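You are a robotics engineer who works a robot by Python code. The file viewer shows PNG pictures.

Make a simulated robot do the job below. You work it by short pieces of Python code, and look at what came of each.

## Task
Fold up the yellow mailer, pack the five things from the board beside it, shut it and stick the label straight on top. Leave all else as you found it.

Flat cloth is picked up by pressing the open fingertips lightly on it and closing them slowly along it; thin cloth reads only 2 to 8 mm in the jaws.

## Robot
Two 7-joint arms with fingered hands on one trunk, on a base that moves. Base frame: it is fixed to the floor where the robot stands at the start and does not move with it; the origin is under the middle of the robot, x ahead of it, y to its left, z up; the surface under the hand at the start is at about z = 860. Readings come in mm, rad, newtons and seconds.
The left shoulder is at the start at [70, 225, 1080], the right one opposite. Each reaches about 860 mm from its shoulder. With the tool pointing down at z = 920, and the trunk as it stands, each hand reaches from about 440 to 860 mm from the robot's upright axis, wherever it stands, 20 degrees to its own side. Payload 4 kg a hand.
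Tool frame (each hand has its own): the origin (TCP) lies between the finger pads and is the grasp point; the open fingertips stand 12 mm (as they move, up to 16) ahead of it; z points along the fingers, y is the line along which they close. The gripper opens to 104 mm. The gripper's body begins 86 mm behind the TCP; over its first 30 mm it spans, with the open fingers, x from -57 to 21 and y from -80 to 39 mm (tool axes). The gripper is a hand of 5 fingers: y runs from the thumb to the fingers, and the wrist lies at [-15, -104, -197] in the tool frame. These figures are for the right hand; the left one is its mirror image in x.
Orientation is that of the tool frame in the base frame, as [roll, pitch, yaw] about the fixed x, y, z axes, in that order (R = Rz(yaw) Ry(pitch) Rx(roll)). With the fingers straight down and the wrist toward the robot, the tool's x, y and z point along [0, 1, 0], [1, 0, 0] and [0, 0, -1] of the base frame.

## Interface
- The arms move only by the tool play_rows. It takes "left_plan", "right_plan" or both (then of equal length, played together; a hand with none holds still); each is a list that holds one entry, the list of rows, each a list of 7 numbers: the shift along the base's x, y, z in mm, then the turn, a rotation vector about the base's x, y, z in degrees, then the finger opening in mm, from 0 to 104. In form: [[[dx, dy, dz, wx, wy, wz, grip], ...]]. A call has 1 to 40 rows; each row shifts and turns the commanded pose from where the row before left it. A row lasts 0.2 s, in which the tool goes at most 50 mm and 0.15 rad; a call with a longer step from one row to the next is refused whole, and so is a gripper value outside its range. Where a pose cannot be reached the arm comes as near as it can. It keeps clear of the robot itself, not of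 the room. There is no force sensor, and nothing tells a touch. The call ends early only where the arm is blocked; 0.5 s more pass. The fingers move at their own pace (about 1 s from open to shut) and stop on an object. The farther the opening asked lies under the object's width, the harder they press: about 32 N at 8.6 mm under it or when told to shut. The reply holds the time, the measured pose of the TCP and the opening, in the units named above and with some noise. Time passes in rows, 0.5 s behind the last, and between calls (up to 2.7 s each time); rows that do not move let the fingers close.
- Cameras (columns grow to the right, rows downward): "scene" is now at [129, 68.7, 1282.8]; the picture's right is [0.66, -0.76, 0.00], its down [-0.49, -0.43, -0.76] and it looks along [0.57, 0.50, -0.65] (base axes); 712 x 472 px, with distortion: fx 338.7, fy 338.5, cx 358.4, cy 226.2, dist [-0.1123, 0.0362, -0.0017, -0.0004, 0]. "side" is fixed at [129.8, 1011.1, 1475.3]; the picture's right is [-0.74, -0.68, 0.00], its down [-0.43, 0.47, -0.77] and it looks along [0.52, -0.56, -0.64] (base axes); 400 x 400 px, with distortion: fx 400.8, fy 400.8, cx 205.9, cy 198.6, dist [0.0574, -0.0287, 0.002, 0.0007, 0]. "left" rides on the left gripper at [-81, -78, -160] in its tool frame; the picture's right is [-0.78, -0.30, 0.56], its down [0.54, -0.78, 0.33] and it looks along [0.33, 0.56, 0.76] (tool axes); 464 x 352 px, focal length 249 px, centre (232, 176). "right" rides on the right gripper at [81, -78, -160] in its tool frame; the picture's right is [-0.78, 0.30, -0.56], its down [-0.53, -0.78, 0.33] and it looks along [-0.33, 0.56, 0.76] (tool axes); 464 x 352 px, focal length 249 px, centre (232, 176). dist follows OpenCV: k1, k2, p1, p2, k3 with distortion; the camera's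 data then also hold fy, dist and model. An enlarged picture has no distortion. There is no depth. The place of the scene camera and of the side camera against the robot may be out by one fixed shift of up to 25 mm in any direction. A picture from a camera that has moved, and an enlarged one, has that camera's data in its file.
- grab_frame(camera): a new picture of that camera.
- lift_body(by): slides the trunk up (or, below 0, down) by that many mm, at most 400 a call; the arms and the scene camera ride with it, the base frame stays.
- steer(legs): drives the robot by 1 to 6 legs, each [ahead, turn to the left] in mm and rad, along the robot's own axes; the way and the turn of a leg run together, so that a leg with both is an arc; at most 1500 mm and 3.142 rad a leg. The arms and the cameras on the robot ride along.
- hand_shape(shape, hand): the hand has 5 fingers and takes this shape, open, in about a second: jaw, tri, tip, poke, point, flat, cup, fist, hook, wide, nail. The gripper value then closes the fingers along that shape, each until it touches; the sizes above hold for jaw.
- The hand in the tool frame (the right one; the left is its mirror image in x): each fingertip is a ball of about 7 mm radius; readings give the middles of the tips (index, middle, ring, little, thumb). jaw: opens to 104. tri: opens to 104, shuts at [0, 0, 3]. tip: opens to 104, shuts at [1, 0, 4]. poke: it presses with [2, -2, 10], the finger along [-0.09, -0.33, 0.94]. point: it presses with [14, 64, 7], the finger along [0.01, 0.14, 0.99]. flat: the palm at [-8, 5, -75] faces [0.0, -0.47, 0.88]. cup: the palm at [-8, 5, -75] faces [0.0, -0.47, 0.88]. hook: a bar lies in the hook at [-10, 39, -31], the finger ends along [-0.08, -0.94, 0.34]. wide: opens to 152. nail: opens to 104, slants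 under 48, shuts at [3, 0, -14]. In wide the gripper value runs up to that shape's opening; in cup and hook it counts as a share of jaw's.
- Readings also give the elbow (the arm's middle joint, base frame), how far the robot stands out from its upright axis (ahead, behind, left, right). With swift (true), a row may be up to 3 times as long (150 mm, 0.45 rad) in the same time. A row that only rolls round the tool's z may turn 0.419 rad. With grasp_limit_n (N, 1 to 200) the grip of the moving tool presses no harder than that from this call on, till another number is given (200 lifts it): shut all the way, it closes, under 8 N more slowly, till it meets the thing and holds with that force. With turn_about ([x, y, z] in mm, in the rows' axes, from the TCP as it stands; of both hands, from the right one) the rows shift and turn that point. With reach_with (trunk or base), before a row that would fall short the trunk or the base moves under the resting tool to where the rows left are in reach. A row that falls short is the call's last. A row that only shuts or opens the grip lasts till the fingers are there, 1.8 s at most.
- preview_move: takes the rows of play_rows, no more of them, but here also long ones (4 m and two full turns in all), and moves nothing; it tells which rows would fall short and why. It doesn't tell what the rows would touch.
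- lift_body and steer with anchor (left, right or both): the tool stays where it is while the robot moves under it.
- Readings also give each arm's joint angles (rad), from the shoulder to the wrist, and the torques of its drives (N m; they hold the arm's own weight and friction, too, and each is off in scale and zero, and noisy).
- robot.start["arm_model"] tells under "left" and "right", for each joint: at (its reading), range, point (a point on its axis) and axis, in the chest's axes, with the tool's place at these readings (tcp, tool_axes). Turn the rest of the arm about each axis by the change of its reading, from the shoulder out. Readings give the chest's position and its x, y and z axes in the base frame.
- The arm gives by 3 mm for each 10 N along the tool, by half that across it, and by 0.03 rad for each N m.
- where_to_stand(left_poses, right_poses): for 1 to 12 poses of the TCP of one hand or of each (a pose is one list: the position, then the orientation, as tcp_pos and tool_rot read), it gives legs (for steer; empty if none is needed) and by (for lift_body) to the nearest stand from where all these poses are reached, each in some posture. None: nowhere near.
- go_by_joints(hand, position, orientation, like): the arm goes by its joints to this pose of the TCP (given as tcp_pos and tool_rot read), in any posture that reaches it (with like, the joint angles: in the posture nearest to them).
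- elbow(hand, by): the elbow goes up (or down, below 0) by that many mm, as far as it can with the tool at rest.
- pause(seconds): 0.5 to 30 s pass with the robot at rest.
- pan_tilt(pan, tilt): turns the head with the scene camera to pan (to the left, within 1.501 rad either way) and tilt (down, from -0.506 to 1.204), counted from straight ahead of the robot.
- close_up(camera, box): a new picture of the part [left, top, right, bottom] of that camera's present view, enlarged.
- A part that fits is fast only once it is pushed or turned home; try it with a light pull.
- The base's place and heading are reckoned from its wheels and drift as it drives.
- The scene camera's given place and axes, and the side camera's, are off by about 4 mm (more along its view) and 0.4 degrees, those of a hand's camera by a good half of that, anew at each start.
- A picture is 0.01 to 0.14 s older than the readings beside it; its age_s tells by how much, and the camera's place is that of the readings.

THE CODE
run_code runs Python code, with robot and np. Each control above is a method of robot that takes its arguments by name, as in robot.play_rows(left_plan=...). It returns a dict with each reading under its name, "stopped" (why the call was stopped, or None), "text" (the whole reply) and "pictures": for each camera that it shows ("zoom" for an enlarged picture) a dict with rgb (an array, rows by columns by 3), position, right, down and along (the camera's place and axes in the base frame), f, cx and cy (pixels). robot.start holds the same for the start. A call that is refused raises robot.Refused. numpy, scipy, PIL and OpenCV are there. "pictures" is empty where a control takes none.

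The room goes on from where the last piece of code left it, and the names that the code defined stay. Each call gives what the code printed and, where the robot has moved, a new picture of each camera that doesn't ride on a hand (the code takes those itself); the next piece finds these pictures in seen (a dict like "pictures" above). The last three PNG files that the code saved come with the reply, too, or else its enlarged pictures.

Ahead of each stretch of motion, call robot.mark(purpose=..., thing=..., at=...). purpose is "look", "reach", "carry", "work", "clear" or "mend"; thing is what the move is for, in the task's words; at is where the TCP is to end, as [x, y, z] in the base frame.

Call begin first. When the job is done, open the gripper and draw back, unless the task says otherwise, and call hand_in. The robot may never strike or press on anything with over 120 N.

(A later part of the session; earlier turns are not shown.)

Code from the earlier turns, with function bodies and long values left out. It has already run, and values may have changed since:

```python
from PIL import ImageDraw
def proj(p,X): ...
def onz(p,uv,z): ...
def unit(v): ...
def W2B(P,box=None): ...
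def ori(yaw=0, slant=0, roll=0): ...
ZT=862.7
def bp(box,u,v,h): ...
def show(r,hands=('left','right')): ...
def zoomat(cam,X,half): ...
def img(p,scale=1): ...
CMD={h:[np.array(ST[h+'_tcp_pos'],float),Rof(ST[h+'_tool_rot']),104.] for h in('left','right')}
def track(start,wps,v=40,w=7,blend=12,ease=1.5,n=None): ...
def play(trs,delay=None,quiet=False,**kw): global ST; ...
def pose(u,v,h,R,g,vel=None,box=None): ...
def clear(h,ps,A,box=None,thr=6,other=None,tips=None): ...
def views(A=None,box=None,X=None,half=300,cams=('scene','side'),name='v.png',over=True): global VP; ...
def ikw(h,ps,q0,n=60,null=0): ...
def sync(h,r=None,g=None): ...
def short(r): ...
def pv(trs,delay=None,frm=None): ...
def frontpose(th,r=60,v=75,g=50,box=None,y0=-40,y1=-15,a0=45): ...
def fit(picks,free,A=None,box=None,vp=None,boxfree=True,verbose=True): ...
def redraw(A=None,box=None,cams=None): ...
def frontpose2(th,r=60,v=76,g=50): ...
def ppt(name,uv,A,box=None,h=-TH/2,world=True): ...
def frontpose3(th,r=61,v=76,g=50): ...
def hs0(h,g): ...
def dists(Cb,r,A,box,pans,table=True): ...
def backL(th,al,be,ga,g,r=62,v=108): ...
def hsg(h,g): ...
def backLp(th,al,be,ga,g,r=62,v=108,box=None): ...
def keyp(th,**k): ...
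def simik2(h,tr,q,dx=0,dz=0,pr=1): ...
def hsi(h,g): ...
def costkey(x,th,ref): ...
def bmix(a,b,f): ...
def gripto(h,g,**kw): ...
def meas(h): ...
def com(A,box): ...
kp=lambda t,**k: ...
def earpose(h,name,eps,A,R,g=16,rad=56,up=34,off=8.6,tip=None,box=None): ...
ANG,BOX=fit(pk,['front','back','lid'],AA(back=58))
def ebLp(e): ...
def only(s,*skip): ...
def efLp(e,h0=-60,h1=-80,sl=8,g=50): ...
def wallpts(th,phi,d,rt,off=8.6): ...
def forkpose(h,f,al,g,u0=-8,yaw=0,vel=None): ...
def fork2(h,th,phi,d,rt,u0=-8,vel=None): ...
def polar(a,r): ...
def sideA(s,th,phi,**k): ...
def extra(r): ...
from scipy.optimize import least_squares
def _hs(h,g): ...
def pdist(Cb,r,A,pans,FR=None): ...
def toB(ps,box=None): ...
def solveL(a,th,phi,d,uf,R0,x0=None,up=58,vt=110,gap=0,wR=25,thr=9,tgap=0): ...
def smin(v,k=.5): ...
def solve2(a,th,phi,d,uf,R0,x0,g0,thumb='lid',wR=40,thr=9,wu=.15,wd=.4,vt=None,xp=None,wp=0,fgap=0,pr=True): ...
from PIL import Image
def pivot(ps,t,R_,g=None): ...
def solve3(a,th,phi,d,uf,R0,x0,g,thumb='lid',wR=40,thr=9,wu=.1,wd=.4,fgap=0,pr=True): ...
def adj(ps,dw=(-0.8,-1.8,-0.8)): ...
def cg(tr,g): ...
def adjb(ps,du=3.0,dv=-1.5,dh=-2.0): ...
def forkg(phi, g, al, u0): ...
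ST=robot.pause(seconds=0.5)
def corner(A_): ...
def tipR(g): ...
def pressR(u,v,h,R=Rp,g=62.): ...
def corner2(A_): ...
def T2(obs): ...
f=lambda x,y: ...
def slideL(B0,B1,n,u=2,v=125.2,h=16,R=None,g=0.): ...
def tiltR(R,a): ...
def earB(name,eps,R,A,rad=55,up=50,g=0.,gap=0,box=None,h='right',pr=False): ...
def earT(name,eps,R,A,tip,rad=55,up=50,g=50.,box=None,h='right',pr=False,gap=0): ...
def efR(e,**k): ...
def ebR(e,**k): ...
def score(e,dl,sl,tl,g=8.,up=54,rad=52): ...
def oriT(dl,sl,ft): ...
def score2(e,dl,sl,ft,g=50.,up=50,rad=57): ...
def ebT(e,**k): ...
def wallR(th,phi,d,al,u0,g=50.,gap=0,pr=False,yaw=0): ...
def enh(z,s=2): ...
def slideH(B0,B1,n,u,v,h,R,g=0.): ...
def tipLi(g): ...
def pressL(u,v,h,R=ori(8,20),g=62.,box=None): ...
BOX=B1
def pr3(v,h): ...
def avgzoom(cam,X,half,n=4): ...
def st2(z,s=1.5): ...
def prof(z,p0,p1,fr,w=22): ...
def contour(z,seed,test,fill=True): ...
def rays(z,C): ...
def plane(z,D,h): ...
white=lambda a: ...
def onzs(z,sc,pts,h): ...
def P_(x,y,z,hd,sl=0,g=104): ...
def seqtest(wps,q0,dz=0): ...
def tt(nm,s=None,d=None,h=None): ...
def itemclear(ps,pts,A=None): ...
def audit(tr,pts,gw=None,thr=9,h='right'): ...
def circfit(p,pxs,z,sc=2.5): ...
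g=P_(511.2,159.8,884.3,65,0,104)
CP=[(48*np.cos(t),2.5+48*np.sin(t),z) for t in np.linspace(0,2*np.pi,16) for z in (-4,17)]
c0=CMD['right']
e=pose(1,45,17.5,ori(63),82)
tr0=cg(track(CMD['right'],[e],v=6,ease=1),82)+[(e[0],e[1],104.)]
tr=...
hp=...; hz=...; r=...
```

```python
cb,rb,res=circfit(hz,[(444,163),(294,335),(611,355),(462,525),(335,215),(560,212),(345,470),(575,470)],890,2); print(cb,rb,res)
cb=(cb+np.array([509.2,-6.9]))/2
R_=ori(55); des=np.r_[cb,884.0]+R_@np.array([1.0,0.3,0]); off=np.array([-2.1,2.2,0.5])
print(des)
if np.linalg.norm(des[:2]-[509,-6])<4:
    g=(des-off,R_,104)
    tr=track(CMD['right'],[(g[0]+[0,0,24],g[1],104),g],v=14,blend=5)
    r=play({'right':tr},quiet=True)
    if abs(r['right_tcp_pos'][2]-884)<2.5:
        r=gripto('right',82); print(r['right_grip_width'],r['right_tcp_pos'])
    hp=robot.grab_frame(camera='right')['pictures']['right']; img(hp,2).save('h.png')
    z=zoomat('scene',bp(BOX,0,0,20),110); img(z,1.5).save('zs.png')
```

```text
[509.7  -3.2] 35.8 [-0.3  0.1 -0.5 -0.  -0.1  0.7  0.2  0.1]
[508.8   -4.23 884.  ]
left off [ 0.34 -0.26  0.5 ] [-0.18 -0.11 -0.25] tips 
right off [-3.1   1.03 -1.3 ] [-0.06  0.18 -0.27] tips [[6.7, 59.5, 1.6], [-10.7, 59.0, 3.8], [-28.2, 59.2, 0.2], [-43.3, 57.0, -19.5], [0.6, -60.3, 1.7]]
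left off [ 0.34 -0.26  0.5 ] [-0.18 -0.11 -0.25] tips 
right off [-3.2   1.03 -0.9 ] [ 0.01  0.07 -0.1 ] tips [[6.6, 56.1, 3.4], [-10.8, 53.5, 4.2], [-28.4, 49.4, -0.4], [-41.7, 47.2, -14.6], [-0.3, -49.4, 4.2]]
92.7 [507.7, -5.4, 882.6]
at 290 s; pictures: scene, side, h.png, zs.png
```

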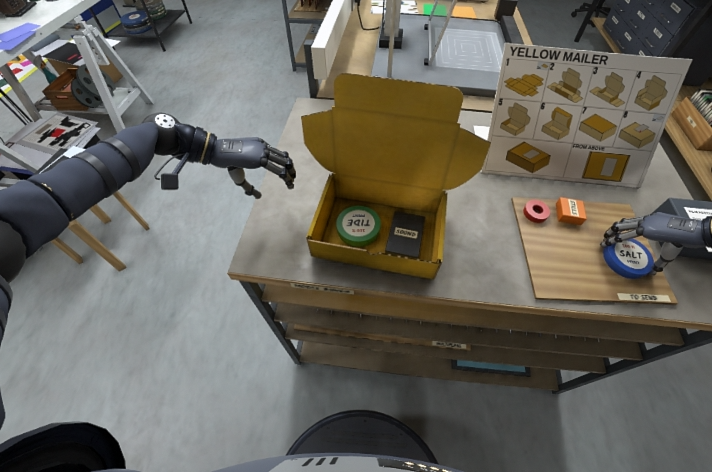

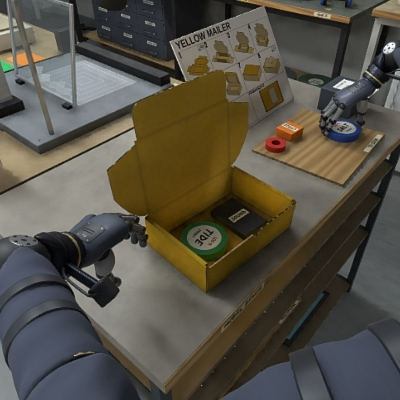

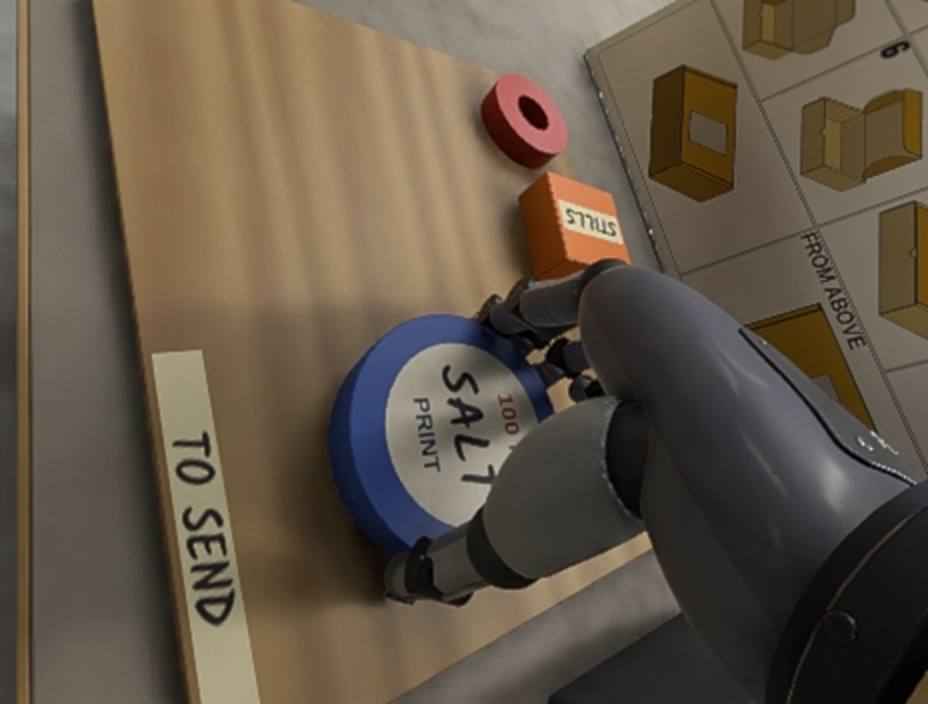

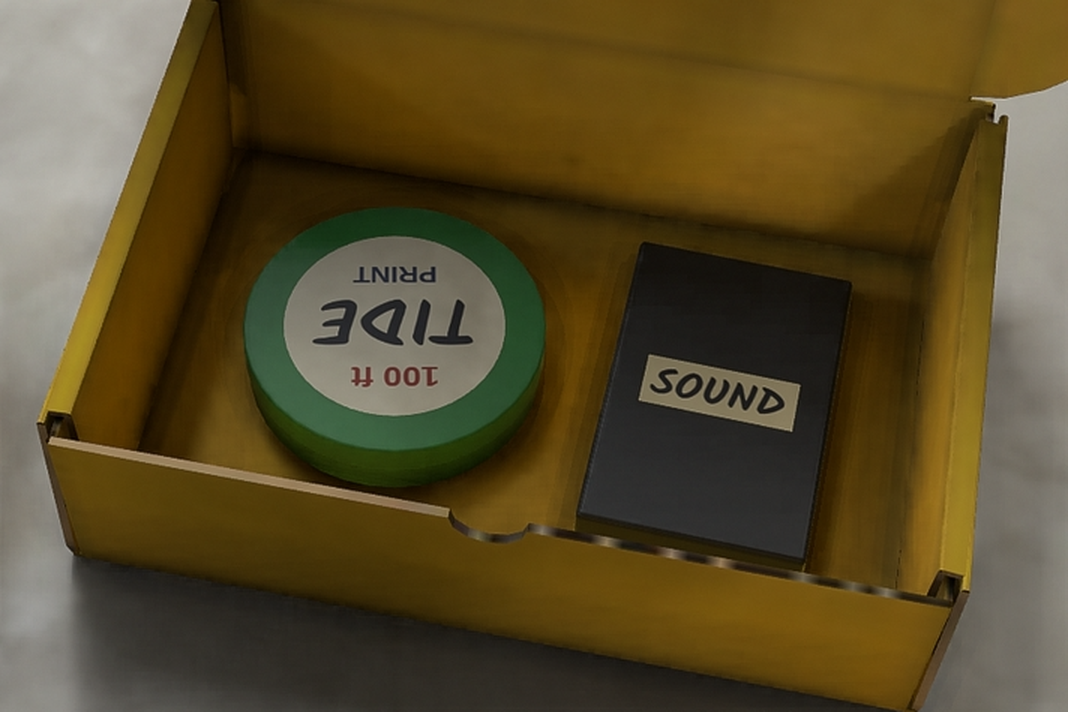

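```python
cgz,rg,res=circfit(z,[(397,236),(284,325),(505,325),(393,415),(318,260),(473,260),(315,388),(474,388)],ZT+23,1.5); print(W2B(np.r_[cgz,0]),rg,res)
print('black',[ (W2B(onz(z,np.array(p)/1.5,ZT+17))).round(1)[:2] for p in [(643,242),(852,283),(803,558),(578,512)]])
gu,gv=W2B(np.r_[cgz,0])[:2]
c0=CMD['right']
tr=cg(track(c0,[(c0[0]+[-1,3,48],c0[1],82,22),(np.array([490,330,978.]),ori(68),82,45),pose(gu+1.5,gv-4,112,ori(76),82,42),pose(gu+1.5,gv-4,50,ori(76),82,24),pose(gu+1.5,gv-4,41,ori(76),82,8)],v=42,blend=13),82)
if audit(tr,CP,94)>15 and pv({'right':tr}):
    robot.mark(purpose='carry',thing='blue SALT can into the mailer, on the green can',at=list(bp(BOX,gu,gv-3,37)))
    r=play({'right':tr})
    views(X=bp(BOX,0,30,40),half=100)
```

```text
[ 2.05 45.64  0.  ] 35.2 [-0.3 -0.1 -0.2  0.   0.1  0.4  0.   0. ]
black [array([ 56.5, -25.3]), array([ 55., -94.]), array([-50.7, -91.7]), array([-50.1, -23.4])]
item min ('spR', 22.9, 12)
21 rows; every row is in reach right 
t 294.6 stopped: None base [-39.2, 498.3, 0.075] chest z 1300.2
left [518.9, 764.4, 958.2] [2.789, -0.001, 0.266] grip 61.3 jaw 
   q [1.004, 0.836, -1.215, 1.164, 2.29, -1.045, -1.494] tau [15.89, 4.57, 9.04, 1.58, 1.08, 0.13, 0.02] elbow [191.4, 978.4, 1180.1]
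right [509.6, 580.6, 901.4] [-3.137, -0.003, 2.82] grip 81.1 jaw 
   q [0.714, 0.136, -0.798, 1.311, -2.267, 1.176, 2.655] tau [16.8, -1.69, 3.23, 6.16, 0.2, -0.81, 0.05] elbow [265.3, 263.7, 1060.7]
left off [ 0.24 -0.06  0.5 ] [-0.18 -0.11 -0.25] tips 
right off [-3.08  0.81 -2.3 ] [-0.2   0.25  0.08] tips [[6.6, 48.0, 3.8], [-11.2, 48.1, 4.4], [-27.5, 47.3, -0.6], [-41.7, 47.2, -14.6], [0.2, -50.1, 3.3]]
at 295 s; pictures: scene, side, scene_v.png, side_v.png
```

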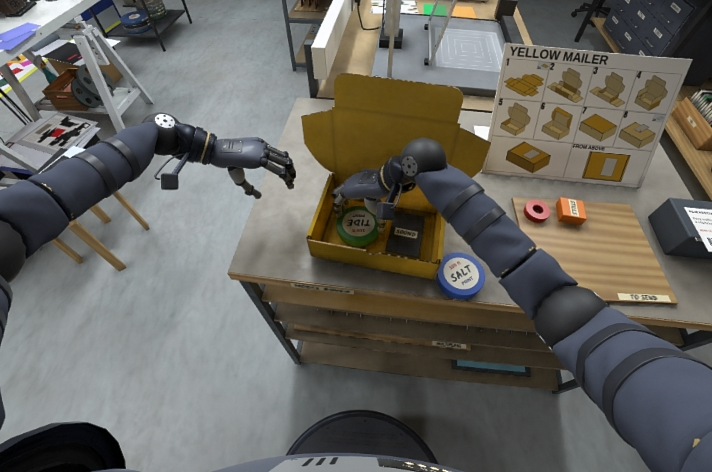

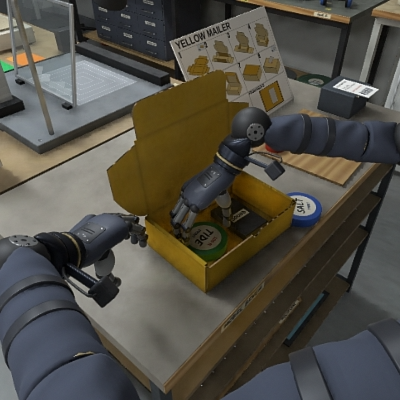

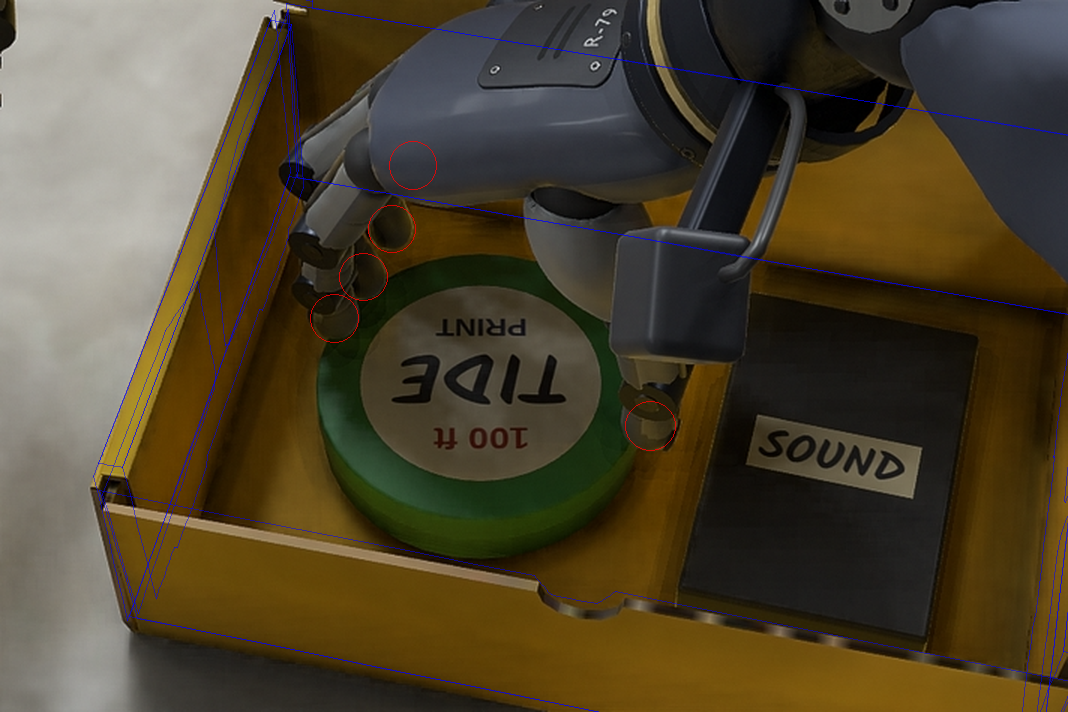

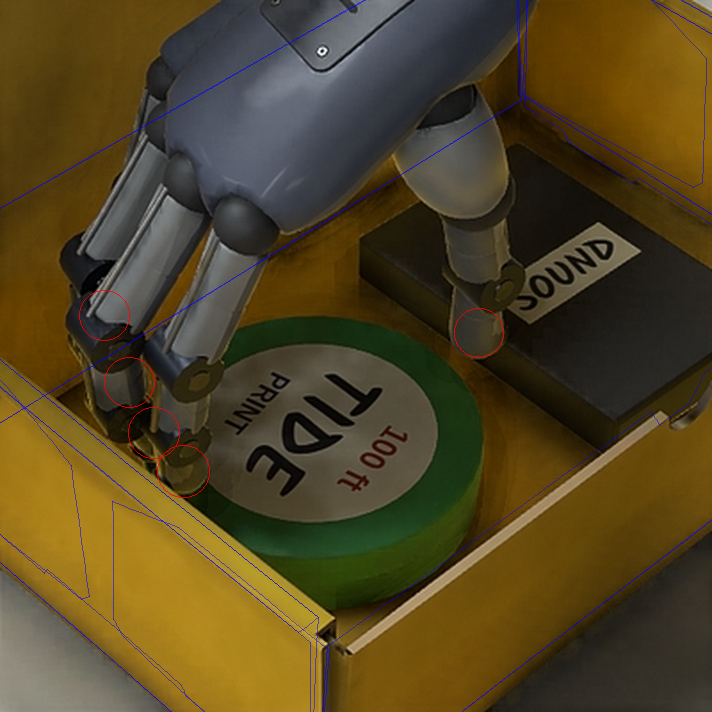

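```python
Zs=avgzoom('scene',[420,350,880],100,3); Zd=avgzoom('side',[420,350,880],110,3)
img(Zs,1.8).save('zs.png'); img(Zd,2.2).save('zd.png'); show(ST)
```

```text
t 294.6 stopped: None base [-39.2, 498.3, 0.075] chest z 1300.2
left [518.9, 764.4, 958.2] [2.789, -0.001, 0.266] grip 61.3 jaw 
   q [1.004, 0.836, -1.215, 1.164, 2.29, -1.045, -1.494] tau [15.89, 4.57, 9.04, 1.58, 1.08, 0.13, 0.02] elbow [191.4, 978.4, 1180.1]
right [509.6, 580.6, 901.4] [-3.137, -0.003, 2.82] grip 81.1 jaw 
   q [0.714, 0.136, -0.798, 1.311, -2.267, 1.176, 2.655] tau [16.8, -1.69, 3.23, 6.16, 0.2, -0.81, 0.05] elbow [265.3, 263.7, 1060.7]
at 295 s; pictures: zs.png, zd.png
```

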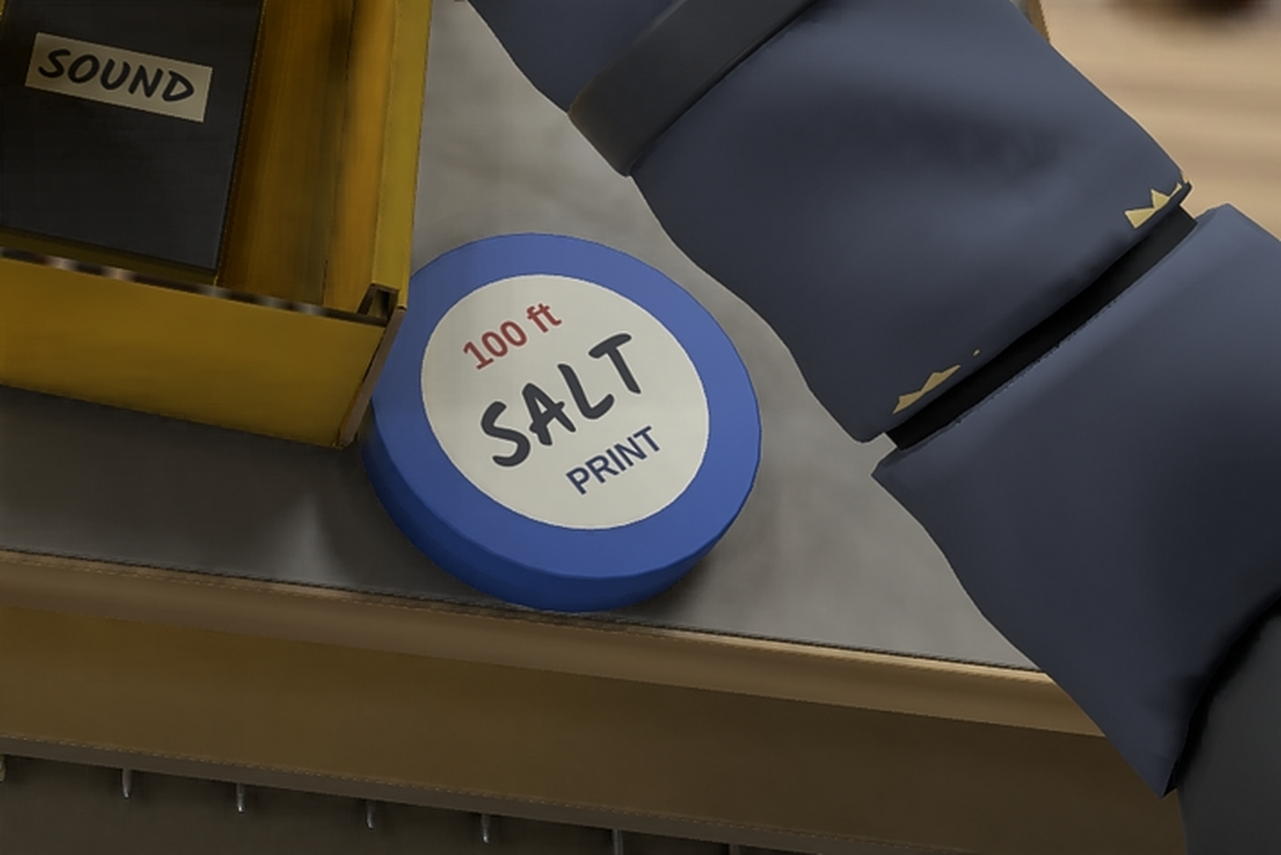

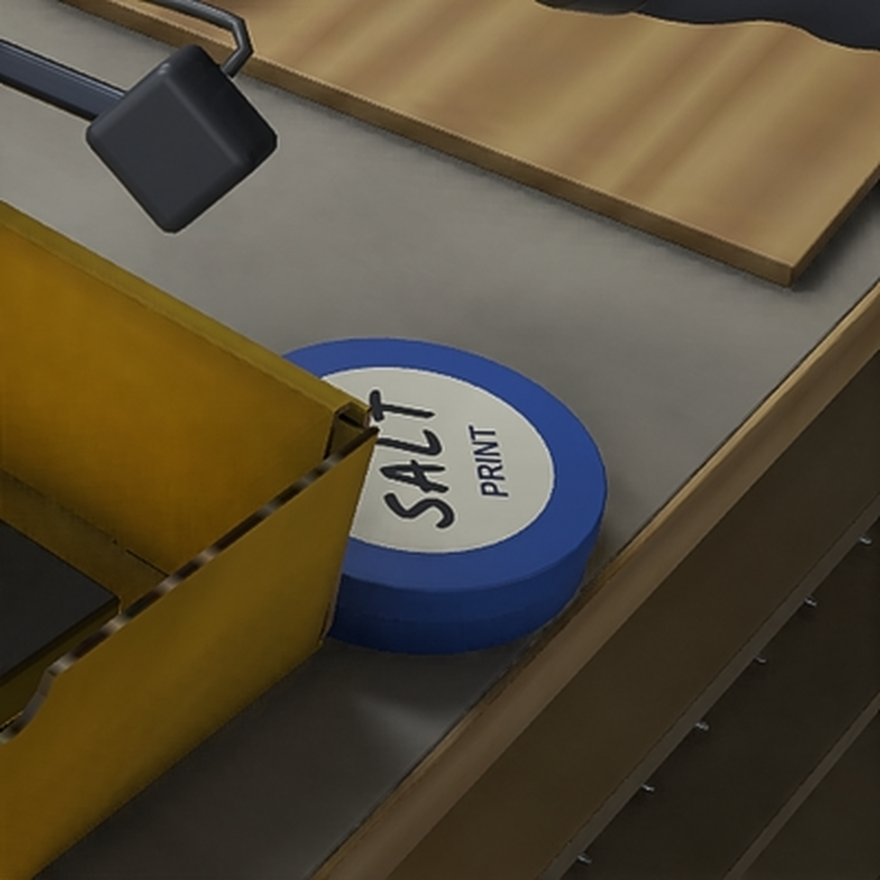

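```python
ps=[(545,274),(421,375),(709,422),(590,528),(455,300),(660,320),(470,472),(675,495)]
pd=[(400,368),(554,475),(435,552),(500,392),(520,532),(355,535)]
for z_ in (880,882,884,886):
    print(z_,circfit(Zs,ps,z_,1.8)[:2],circfit(Zd,pd,z_,2.2)[:2])
print('outer',circfit(Zs,[(530,233),(761,430),(600,577),(690,290),(725,525),(430,265),(440,520)],882,1.8))
print('bottom',circfit(Zs,[(570,612),(365,470),(420,555),(680,575)],860,1.8))
print('corner',onz(Zs,np.array([338,447])/1.8,860),bp(BOX,-86,-128,0))
print('edge',onz(Zs,np.array([300,585])/1.8,860),onz(Zs,np.array([900,650])/1.8,860))
```

```text
880 (array([424.1, 363.6]), np.float64(35.1)) (array([422.7, 360.6]), np.float64(35.2))
882 (array([423. , 364.1]), np.float64(35.0)) (array([421.7, 362.8]), np.float64(35.1))
884 (array([421.9, 364.6]), np.float64(34.9)) (array([420.6, 365. ]), np.float64(34.9))
886 (array([420.7, 365.1]), np.float64(34.8)) (array([419.6, 367.2]), np.float64(34.8))
outer (array([422.1, 364.2]), np.float64(47.7), array([-0.1, -0. , -0.2,  0.7, -0.5, -0.6,  0.7]))
bottom (array([420.6, 365.4]), np.float64(45.9), array([-0.3, -0.1,  0.3,  0.1]))
corner [411.84 415.8  860.  ] [410.08 417.72 862.7 ]
edge [372.67 424.18 860.  ] [377.39 279.86 860.  ]
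at 295 s; pictures: none, as the robot has not moved
```

```python
TC=dict(position=np.array([81,-78,-160.]),right=unit(np.array([-0.78,0.30,-0.56])),down=unit(np.array([-0.53,-0.78,0.33])),along=unit(np.array([-0.33,0.56,0.76])),f=249.,cx=232.,cy=176.)
Rm=ori(55); TC['right']=Rm.T@np.array(hp['right']);TC['down']=Rm.T@np.array(hp['down']);TC['along']=Rm.T@np.array(hp['along'])
def incan(pxs,z,R=34.9,sc=2):
    P=np.array([onz(TC,np.array(q)/sc,z)[:2] for q in pxs]); s=least_squares(lambda c:np.linalg.norm(P-c,axis=1)-R,P.mean(0)+[-15,0]); return s.x.round(1),s.fun.round(1)
print('blue',incan([(447,343),(388,430),(405,370),(415,505),(440,525),(510,368)],-9.9))
print('green pick',incan([(450,348),(384,430),(405,372),(410,505),(440,529),(510,372)],-6.8))
print('green place',incan([(455,350),(388,432),(408,374),(414,507),(442,532),(512,374)],-6.8))
im=img(hp,2); d=ImageDraw.Draw(im)
for t in [[6.6,56.1,3.4],[-10.8,53.5,4.2],[-28.4,49.4,-0.4],[-41.7,47.2,-14.6],[-0.3,-49.4,4.2]]:
    u,v=proj(TC,t)[0]*2; rr=7*249*2/np.dot(t-TC['position'],TC['along']); d.ellipse([u-rr,v-rr,u+rr,v+rr],outline=(255,0,0))
im.crop((300,250,660,640)).resize((1080,1170),Image.LANCZOS).save('h.png')
q0=np.array(ST['right_joint angles'])
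for hd in (150,160,170):
    tr=track(CMD['right'],[pose(2,42,106,ori(80),104,28),(np.array([440,400,968.]),ori(hd-20),104,42),P_(423,362,925,hd,0,104),P_(423,362,882,hd,0,104)],v=42,blend=10)
    print(hd); pv({'right':tr}); simik2('right',tr,q0.copy(),pr=100); print(clear('right',tr[-1],ANG,thr=25))
```

```text
blue (array([0.2, 2.6]), array([ 0.9, -0.4, -0.3,  1. ,  1. ,  1.1]))
green pick (array([-0.8,  2.5]), array([ 0.4,  0.4, -0.4,  1.1,  1.1,  2.2]))
green place (array([-2.2,  2.3]), array([ 0.5,  0.1, -0.2,  0.8,  1.5,  2. ]))
150
16 rows; every row is in reach right 
   0 [ 0.75  0.16 -0.84  1.32 -2.22  1.17  2.67] 0.0 0.33 elbow [ 276.  259. 1070.]
   15 [ 1.17  0.62 -1.61  1.32 -1.2   1.43  1.19] 0.0 0.58 elbow [ 309.  124. 1189.]
front/little:-8.7 front/littletip:-0.4 front/ring:4.8 front/ringtip:11.5 front/middle:21.6 front/palm:22.5 efR/little:-9.0 efR/littletip:1.4 efR/ring:4.6 efR/ringtip:12.5 efR/palm:21.3 efR/middle:21.6 outR/little:-8.4 outR/ring:3.3 outR/littletip:4.7 outR/ringtip:12.7 outR/palm:18.0 outR/middle:20.4 spR/little:-7.9 spR/ring:6.7 spR/littletip:13.1 spR/palm:16.8 spR/middle:23.8 inR/little:-5.1 inR/littletip:8.4 inR/ring:11.1 inR/palm:19.4 inR/ringtip:20.2 TABLE/middletip:10.8 TABLE/thumbtip:11.3 TABLE/indextip:11.5 TABLE/ringtip:15.3
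160
17 rows; every row is in reach right 
   0 [ 0.75  0.16 -0.84  1.32 -2.22  1.17  2.67] 0.0 0.33 elbow [ 276.  259. 1070.]
   16 [ 1.21  0.57 -1.68  1.28 -1.2   1.49  1.05] 0.0 0.52 elbow [ 320.  139. 1196.]
front/little:-4.1 front/littletip:9.8 front/ring:12.1 front/palm:20.4 front/ringtip:21.8 efR/little:-3.1 efR/littletip:11.2 efR/ring:12.2 efR/palm:21.6 efR/ringtip:22.6 outR/little:-2.6 outR/ring:11.1 outR/littletip:13.6 outR/palm:18.2 outR/ringtip:22.4 spR/little:0.4 spR/ring:14.7 spR/palm:17.1 spR/littletip:21.3 inR/little:3.5 inR/ring:18.8 inR/littletip:18.8 inR/palm:20.0 flR/wrist:21.3 TABLE/middletip:10.8 TABLE/thumbtip:11.3 TABLE/indextip:12.3 TABLE/ringtip:15.3
170
19 rows; every row is in reach right 
   0 [ 0.75  0.16 -0.84  1.32 -2.22  1.17  2.67] 0.0 0.33 elbow [ 276.  259. 1070.]
   18 [ 1.24  0.52 -1.74  1.26 -1.21  1.54  0.92] 0.0 0.47 elbow [ 330.  154. 1202.]
front/little:4.9 front/ring:19.9 front/littletip:20.2 front/palm:20.8 efR/little:6.0 efR/ring:20.4 efR/littletip:21.3 efR/palm:22.5 outR/little:5.9 outR/palm:19.1 outR/ring:19.2 outR/littletip:23.0 spR/little:9.4 spR/palm:18.9 spR/ring:22.4 inR/little:12.5 inR/palm:22.1 flR/wrist:18.9 TABLE/thumbtip:11.3 TABLE/middletip:11.4 TABLE/indextip:12.9 TABLE/ringtip:15.4
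at 295 s; pictures: scene, side, h.png
```

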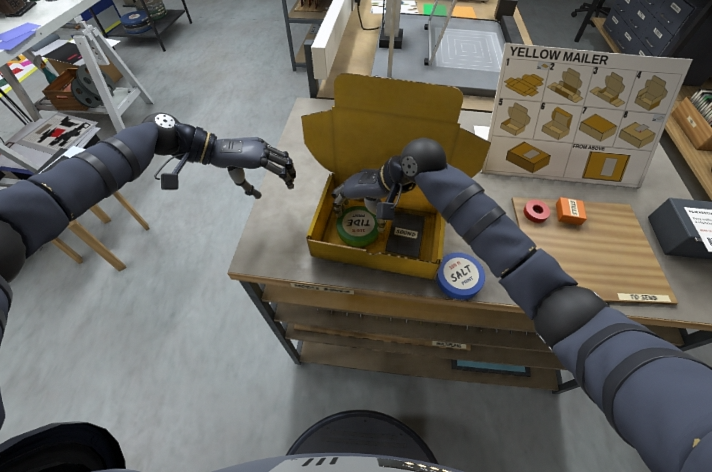

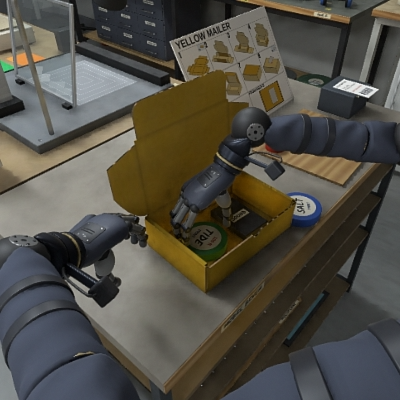

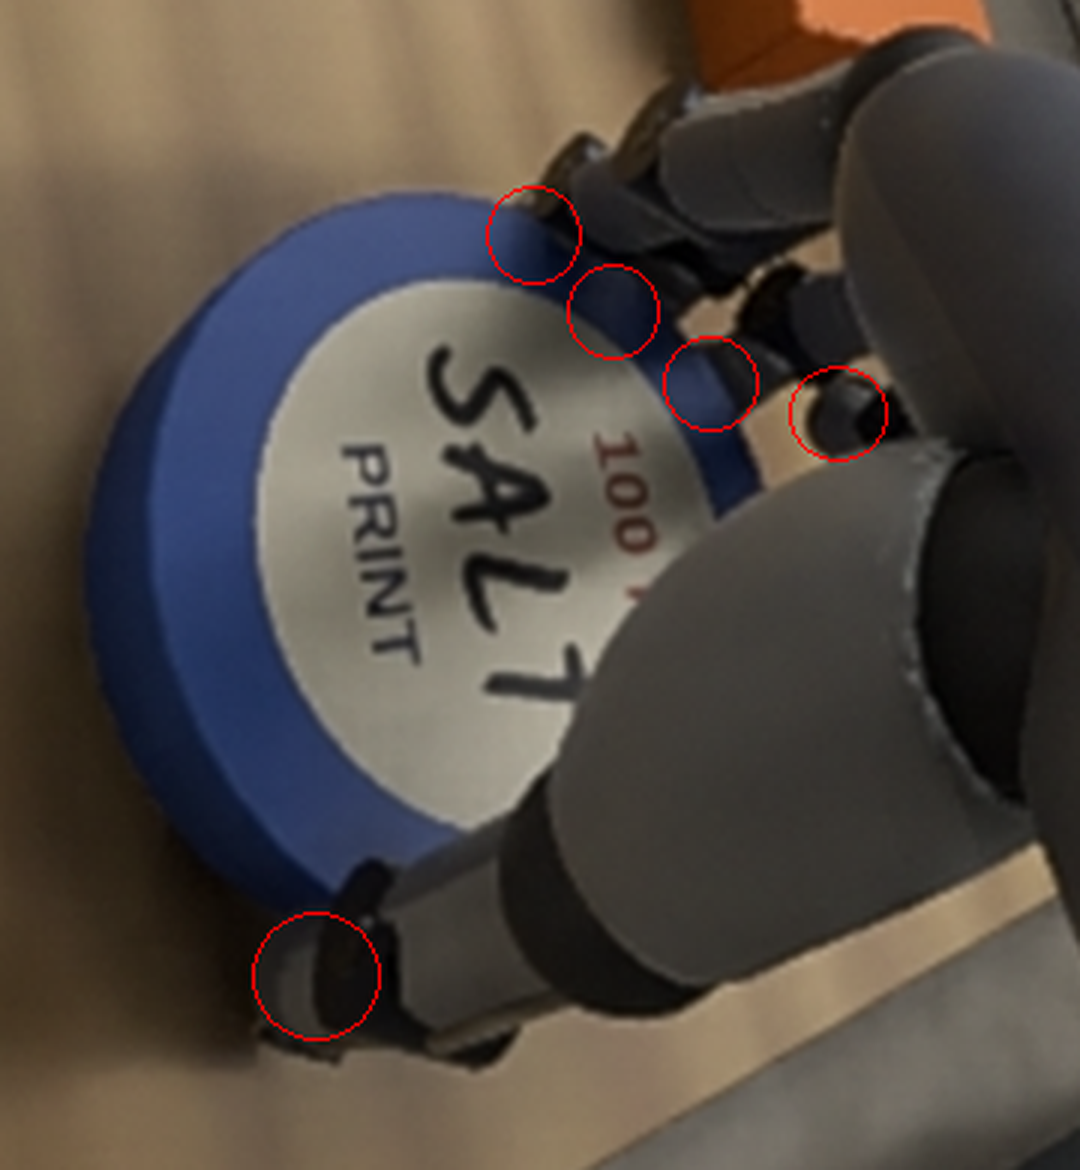

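```python
Rb=ori(175); cb=np.array([421.4,364.6,884.0]); des=cb-Rb@np.array([-5,0.8,-6.5]); print(des)
offR=np.array([-2.2,1.2,-0.5]); gp=des-offR
tr=track(CMD['right'],[pose(1,41,108,ori(80),92,28),(np.array([450,430,972.]),ori(140),104,45),(gp+[0,0,78],ori(171),104,40),(gp+[0,0,32],Rb,104,22)],v=42,w=8,blend=11)
audit(tr,None,thr=12)
ok=pv({'right':tr})
```

```text
[421.76 359.55 877.5 ]
item min (None, 999)
18 rows; every row is in reach right
at 295 s; pictures: scene, side
```

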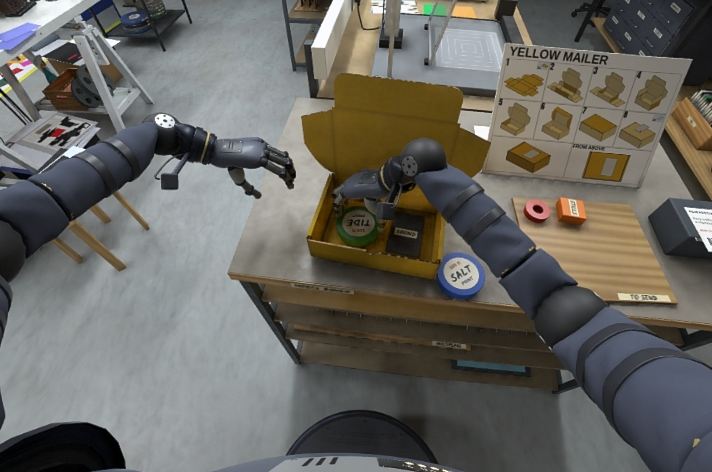

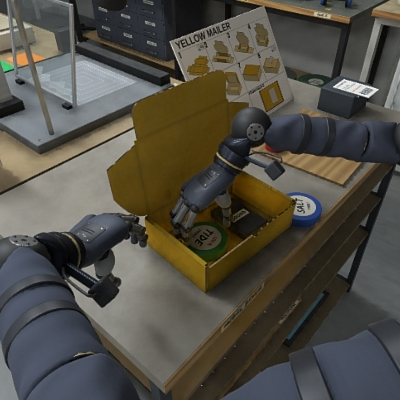

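```python
robot.mark(purpose='mend',thing='blue SALT can that slipped onto the table',at=list(des))
r=play({'right':tr})
hp=robot.grab_frame(camera='right')['pictures']['right']; hz=zoomat('right',cb,75); img(hz,2).save('h.png')
```

```text
t 298.7 stopped: None base [-39.2, 498.3, 0.075] chest z 1300.0
left [518.8, 764.2, 958.3] [2.789, -0.001, 0.266] grip 61.3 jaw 
   q [1.005, 0.838, -1.215, 1.164, 2.29, -1.045, -1.494] tau [16.28, 5.15, 9.04, 1.72, 1.08, 0.17, 0.06] elbow [191.4, 978.4, 1180.1]
right [420.0, 360.8, 910.6] [3.139, -0.004, -1.661] grip 103.1 jaw 
   q [1.103, 0.532, -1.412, 1.318, -1.415, 1.777, 0.958] tau [17.28, 0.89, 5.17, 2.12, 0.51, 0.32, -0.06] elbow [316.3, 147.7, 1169.8]
left off [ 0.14 -0.26  0.6 ] [-0.18 -0.11 -0.25] tips 
right off [-3.96  2.45  0.6 ] [-0.22  0.17 -0.17] tips [[6.9, 57.7, 2.7], [-11.1, 58.5, 3.5], [-27.5, 59.5, 0.7], [-42.8, 56.9, -19.0], [-0.1, -59.8, 1.5]]
at 299 s; pictures: scene, side, h.png
```

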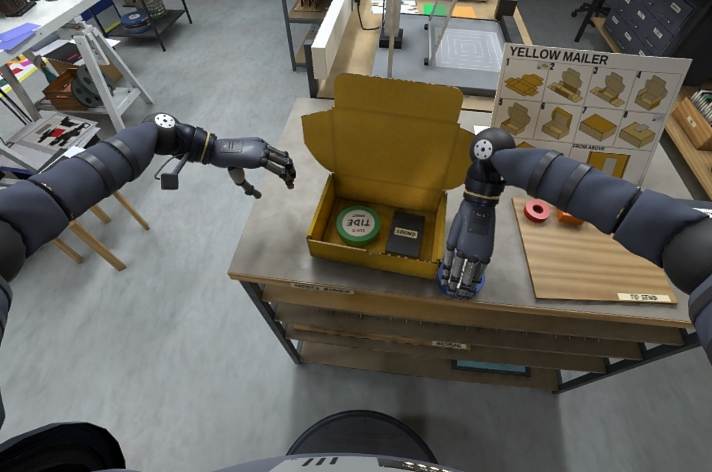

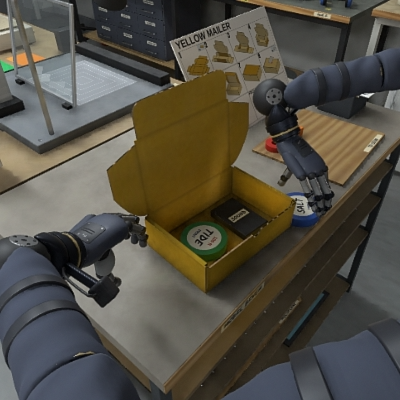

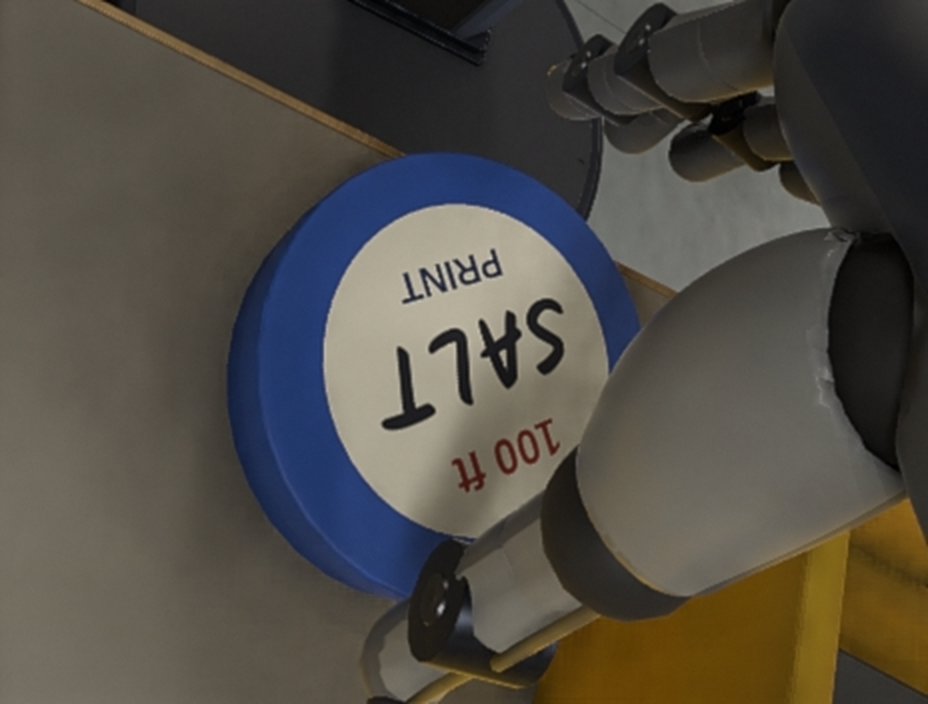

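```python
pl=[(455,204),(323,365),(608,360),(470,538),(365,248),(560,255),(360,470),(410,520)]
for z_ in (882,884,886,888):
    c_,r_,res=circfit(hz,pl,z_,2); m=meas('right'); print(z_,c_,r_,(m[1].T@(np.r_[c_,z_]-m[0])).round(1))
print(res, hz['position'], m[0]+m[1]@np.array([81,-78,-160]))
```

```text
882 [421.2 368.8] 35.4 [-8.2 -0.5 28.6]
884 [421.9 367.8] 35.0 [-7.2 -1.3 26.6]
886 [422.7 366.8] 34.6 [-6.3 -2.2 24.6]
888 [423.4 365.8] 34.3 [-5.4 -3.  22.6]
[ 0.2  0.2  0.1  0.  -0.2 -0.2 -0.3  0.1] [ 491.8  275.1 1070.6] [ 490.86  273.7  1070.72]
at 299 s; pictures: none, as the robot has not moved
```

```python
c0=CMD['right']; g=(c0[0]+[2.4,1.5,-33.0],c0[1],104)
r=play({'right':track(c0,[(g[0]+[0,0,22],g[1],104),g],v=11,blend=4)},quiet=True); print(r['right_tcp_pos'])
if abs(r['right_tcp_pos'][2]-877.5)<2.5:
    r=gripto('right',78,grasp_limit_n=18); print(r['right_grip_width'],r['right_tcp_pos'])
h1=robot.grab_frame(camera='right')['pictures']['right']
def tipov(p,r,name='h.png',crop=(300,250,660,640),k=3):
    im=img(p,2); d=ImageDraw.Draw(im)
    for t in np.array(r['right_fingertips']):
        u,v=proj(TC,t)[0]*2; rr=7*249*2/np.dot(t-TC['position'],TC['along']); d.ellipse([u-rr,v-rr,u+rr,v+rr],outline=(255,0,0))
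    im=im.crop(crop); im=im.resize((int(im.width*k),int(im.height*k)),Image.LANCZOS); im.save(name); return im
tipov(h1,r)
```

```text
left off [ 0.14 -0.06  0.7 ] [-0.18 -0.11 -0.25] tips 
right off [-3.76  1.85  0.6 ] [-0.2   0.28 -0.17] tips [[6.9, 57.7, 2.7], [-11.1, 58.5, 3.5], [-27.5, 59.5, 0.7], [-42.8, 56.9, -19.0], [-0.1, -59.8, 1.5]]
[422.6, 361.7, 877.6]
left off [ 0.34 -0.16  0.5 ] [-0.18 -0.11 -0.25] tips 
right off [-2.96  2.35  1.  ] [-0.2   0.28 -0.17] tips [[6.2, 55.2, 3.7], [-10.5, 53.4, 4.2], [-28.3, 48.4, 0.3], [-43.2, 50.4, -14.9], [1.1, -50.8, 4.2]]
93.1 [423.4, 362.2, 878.0]
at 301 s; pictures: scene, side, h.png
```

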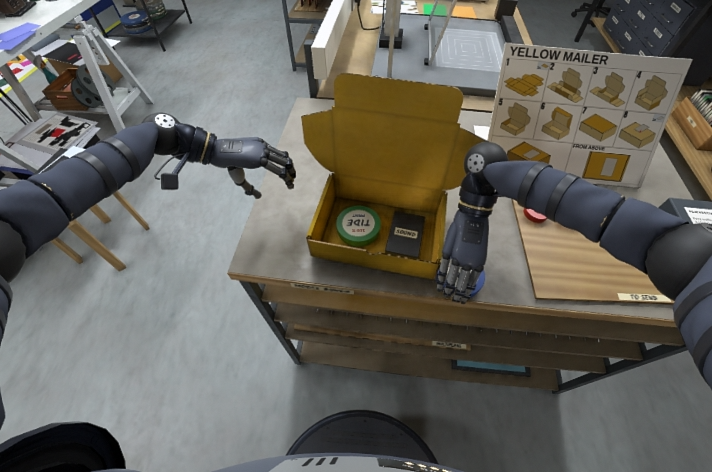

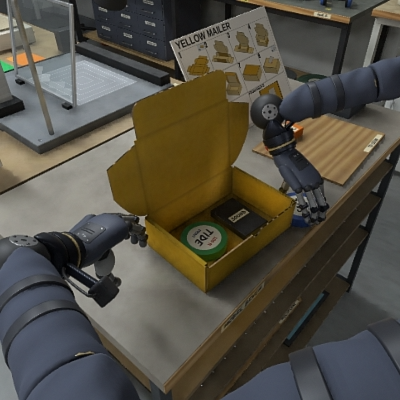

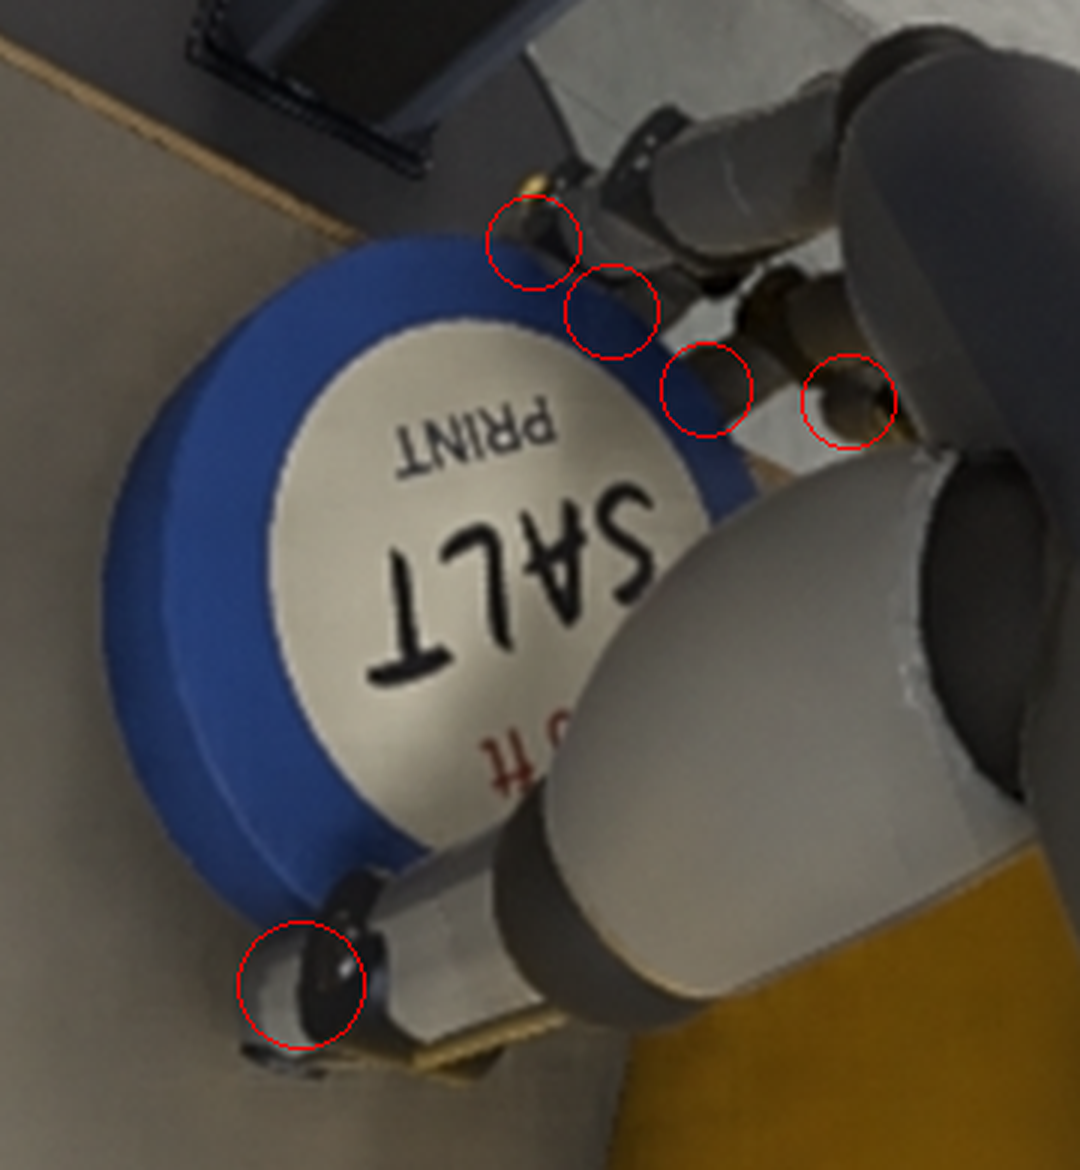

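```python
def uncrop(L): return [(300+x/3,250+y/3) for x,y in L]
print(incan(uncrop([(465,318),(268,570),(320,392),(330,765),(430,850),(650,410),(710,520)]),-6))
def labelc(p,z):
    import cv2
    a=p['rgb'].astype(float); m=((a[...,0]>0.75*a[...,2])&(a[...,0]>70)).astype(np.uint8)
    blue=(a[...,2]>1.6*a[...,0])&(a[...,2]>45)
    ys,xs=np.nonzero(blue[140:290,150:290]); return np.array([xs.mean()+150,ys.mean()+140,len(xs),xs.min()+150,ys.min()+140]).round(2)
print(labelc(h1,-6))
c0=CMD['right']
tr=cg(track(c0,[(c0[0]+[4,-3,7],c0[1],78,6),(c0[0]+[55,-22,10],c0[1],78,18)],blend=5),78)
audit(tr,[(48*np.cos(t)-4,2+48*np.sin(t),z) for t in np.linspace(0,2*np.pi,24) for z in (-6,18)],94,thr=8)
```

```text
(array([-3.7,  1.2]), array([0. , 0.1, 0.1, 0.7, 0.3, 0.6, 0.5]))
[ 199.49  217.22 3658.    167.    164.  ]
0 [427. 359. 879.] front/little:7.6 outR/little:6.9
1 [432. 357. 883.] outR/little:7.1
2 [444. 352. 885.] outR/little:7.7 flR/wrist:-0.9
3 [460. 346. 886.] flR/wrist:-16.5
4 [476. 340. 887.] flR/wrist:-27.7 flR/flange:5.1
5 [481. 338. 887.] flR/wrist:-29.5 flR/flange:-0.3
item min ('outR', 3.5, 0)
at 301 s; pictures: none, as the robot has not moved
```

```python
BP=[(48*np.cos(t)-4,1.5+48*np.sin(t),z) for t in np.linspace(0,2*np.pi,24) for z in (-6,18)]
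tr=cg(track(c0,[(c0[0]+[1,-4,7],c0[1],78,6),(c0[0]+[28,-42,11],ori(148),78,16)],w=6,blend=4),78)
audit(tr,BP,94,thr=16)
if pv({'right':tr}):
    robot.mark(purpose='carry',thing='blue SALT can into the mailer, on the green can',at=list(bp(BOX,gu,gv,41)))
    r=play({'right':tr},quiet=True); print(r['right_grip_width'])
    h2=robot.grab_frame(camera='right')['pictures']['right']; print(labelc(h2,-6)); tipov(h2,r)
```

```text
0 [427. 359. 879.] front/little:8.2 efR/little:8.7 outR/little:7.6 spR/little:10.8 inR/little:14.8 flR/wrist:15.6
1 [428. 356. 883.] front/little:10.7 efR/little:11.1 outR/little:9.6 spR/little:12.8 flR/wrist:14.5
2 [431. 350. 885.] front/little:12.2 efR/little:11.8 outR/little:9.4 spR/little:12.3 flR/wrist:10.7
3 [437. 343. 885.] front/little:15.7 efR/little:14.9 outR/little:11.8 outR/littletip:14.6 spR/little:13.4 flR/wrist:9.4
4 [442. 335. 886.] outR/little:15.3 outR/littletip:15.6 flR/wrist:14.5
item min ('outR', 3.8, 0)
8 rows; every row is in reach right 
left off [ 0.54 -0.16  0.4 ] [-0.18 -0.11 -0.25] tips 
right off [-0.96 -0.25 -0.6 ] [-0.27  0.21 -0.27] tips [[6.2, 55.2, 3.7], [-10.5, 53.4, 4.2], [-28.3, 48.4, 0.3], [-43.2, 50.4, -14.9], [0.0, -51.2, 4.4]]
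92.4
[ 198.07  220.93 3312.    168.    165.  ]
at 303 s; pictures: scene, side, h.png
```

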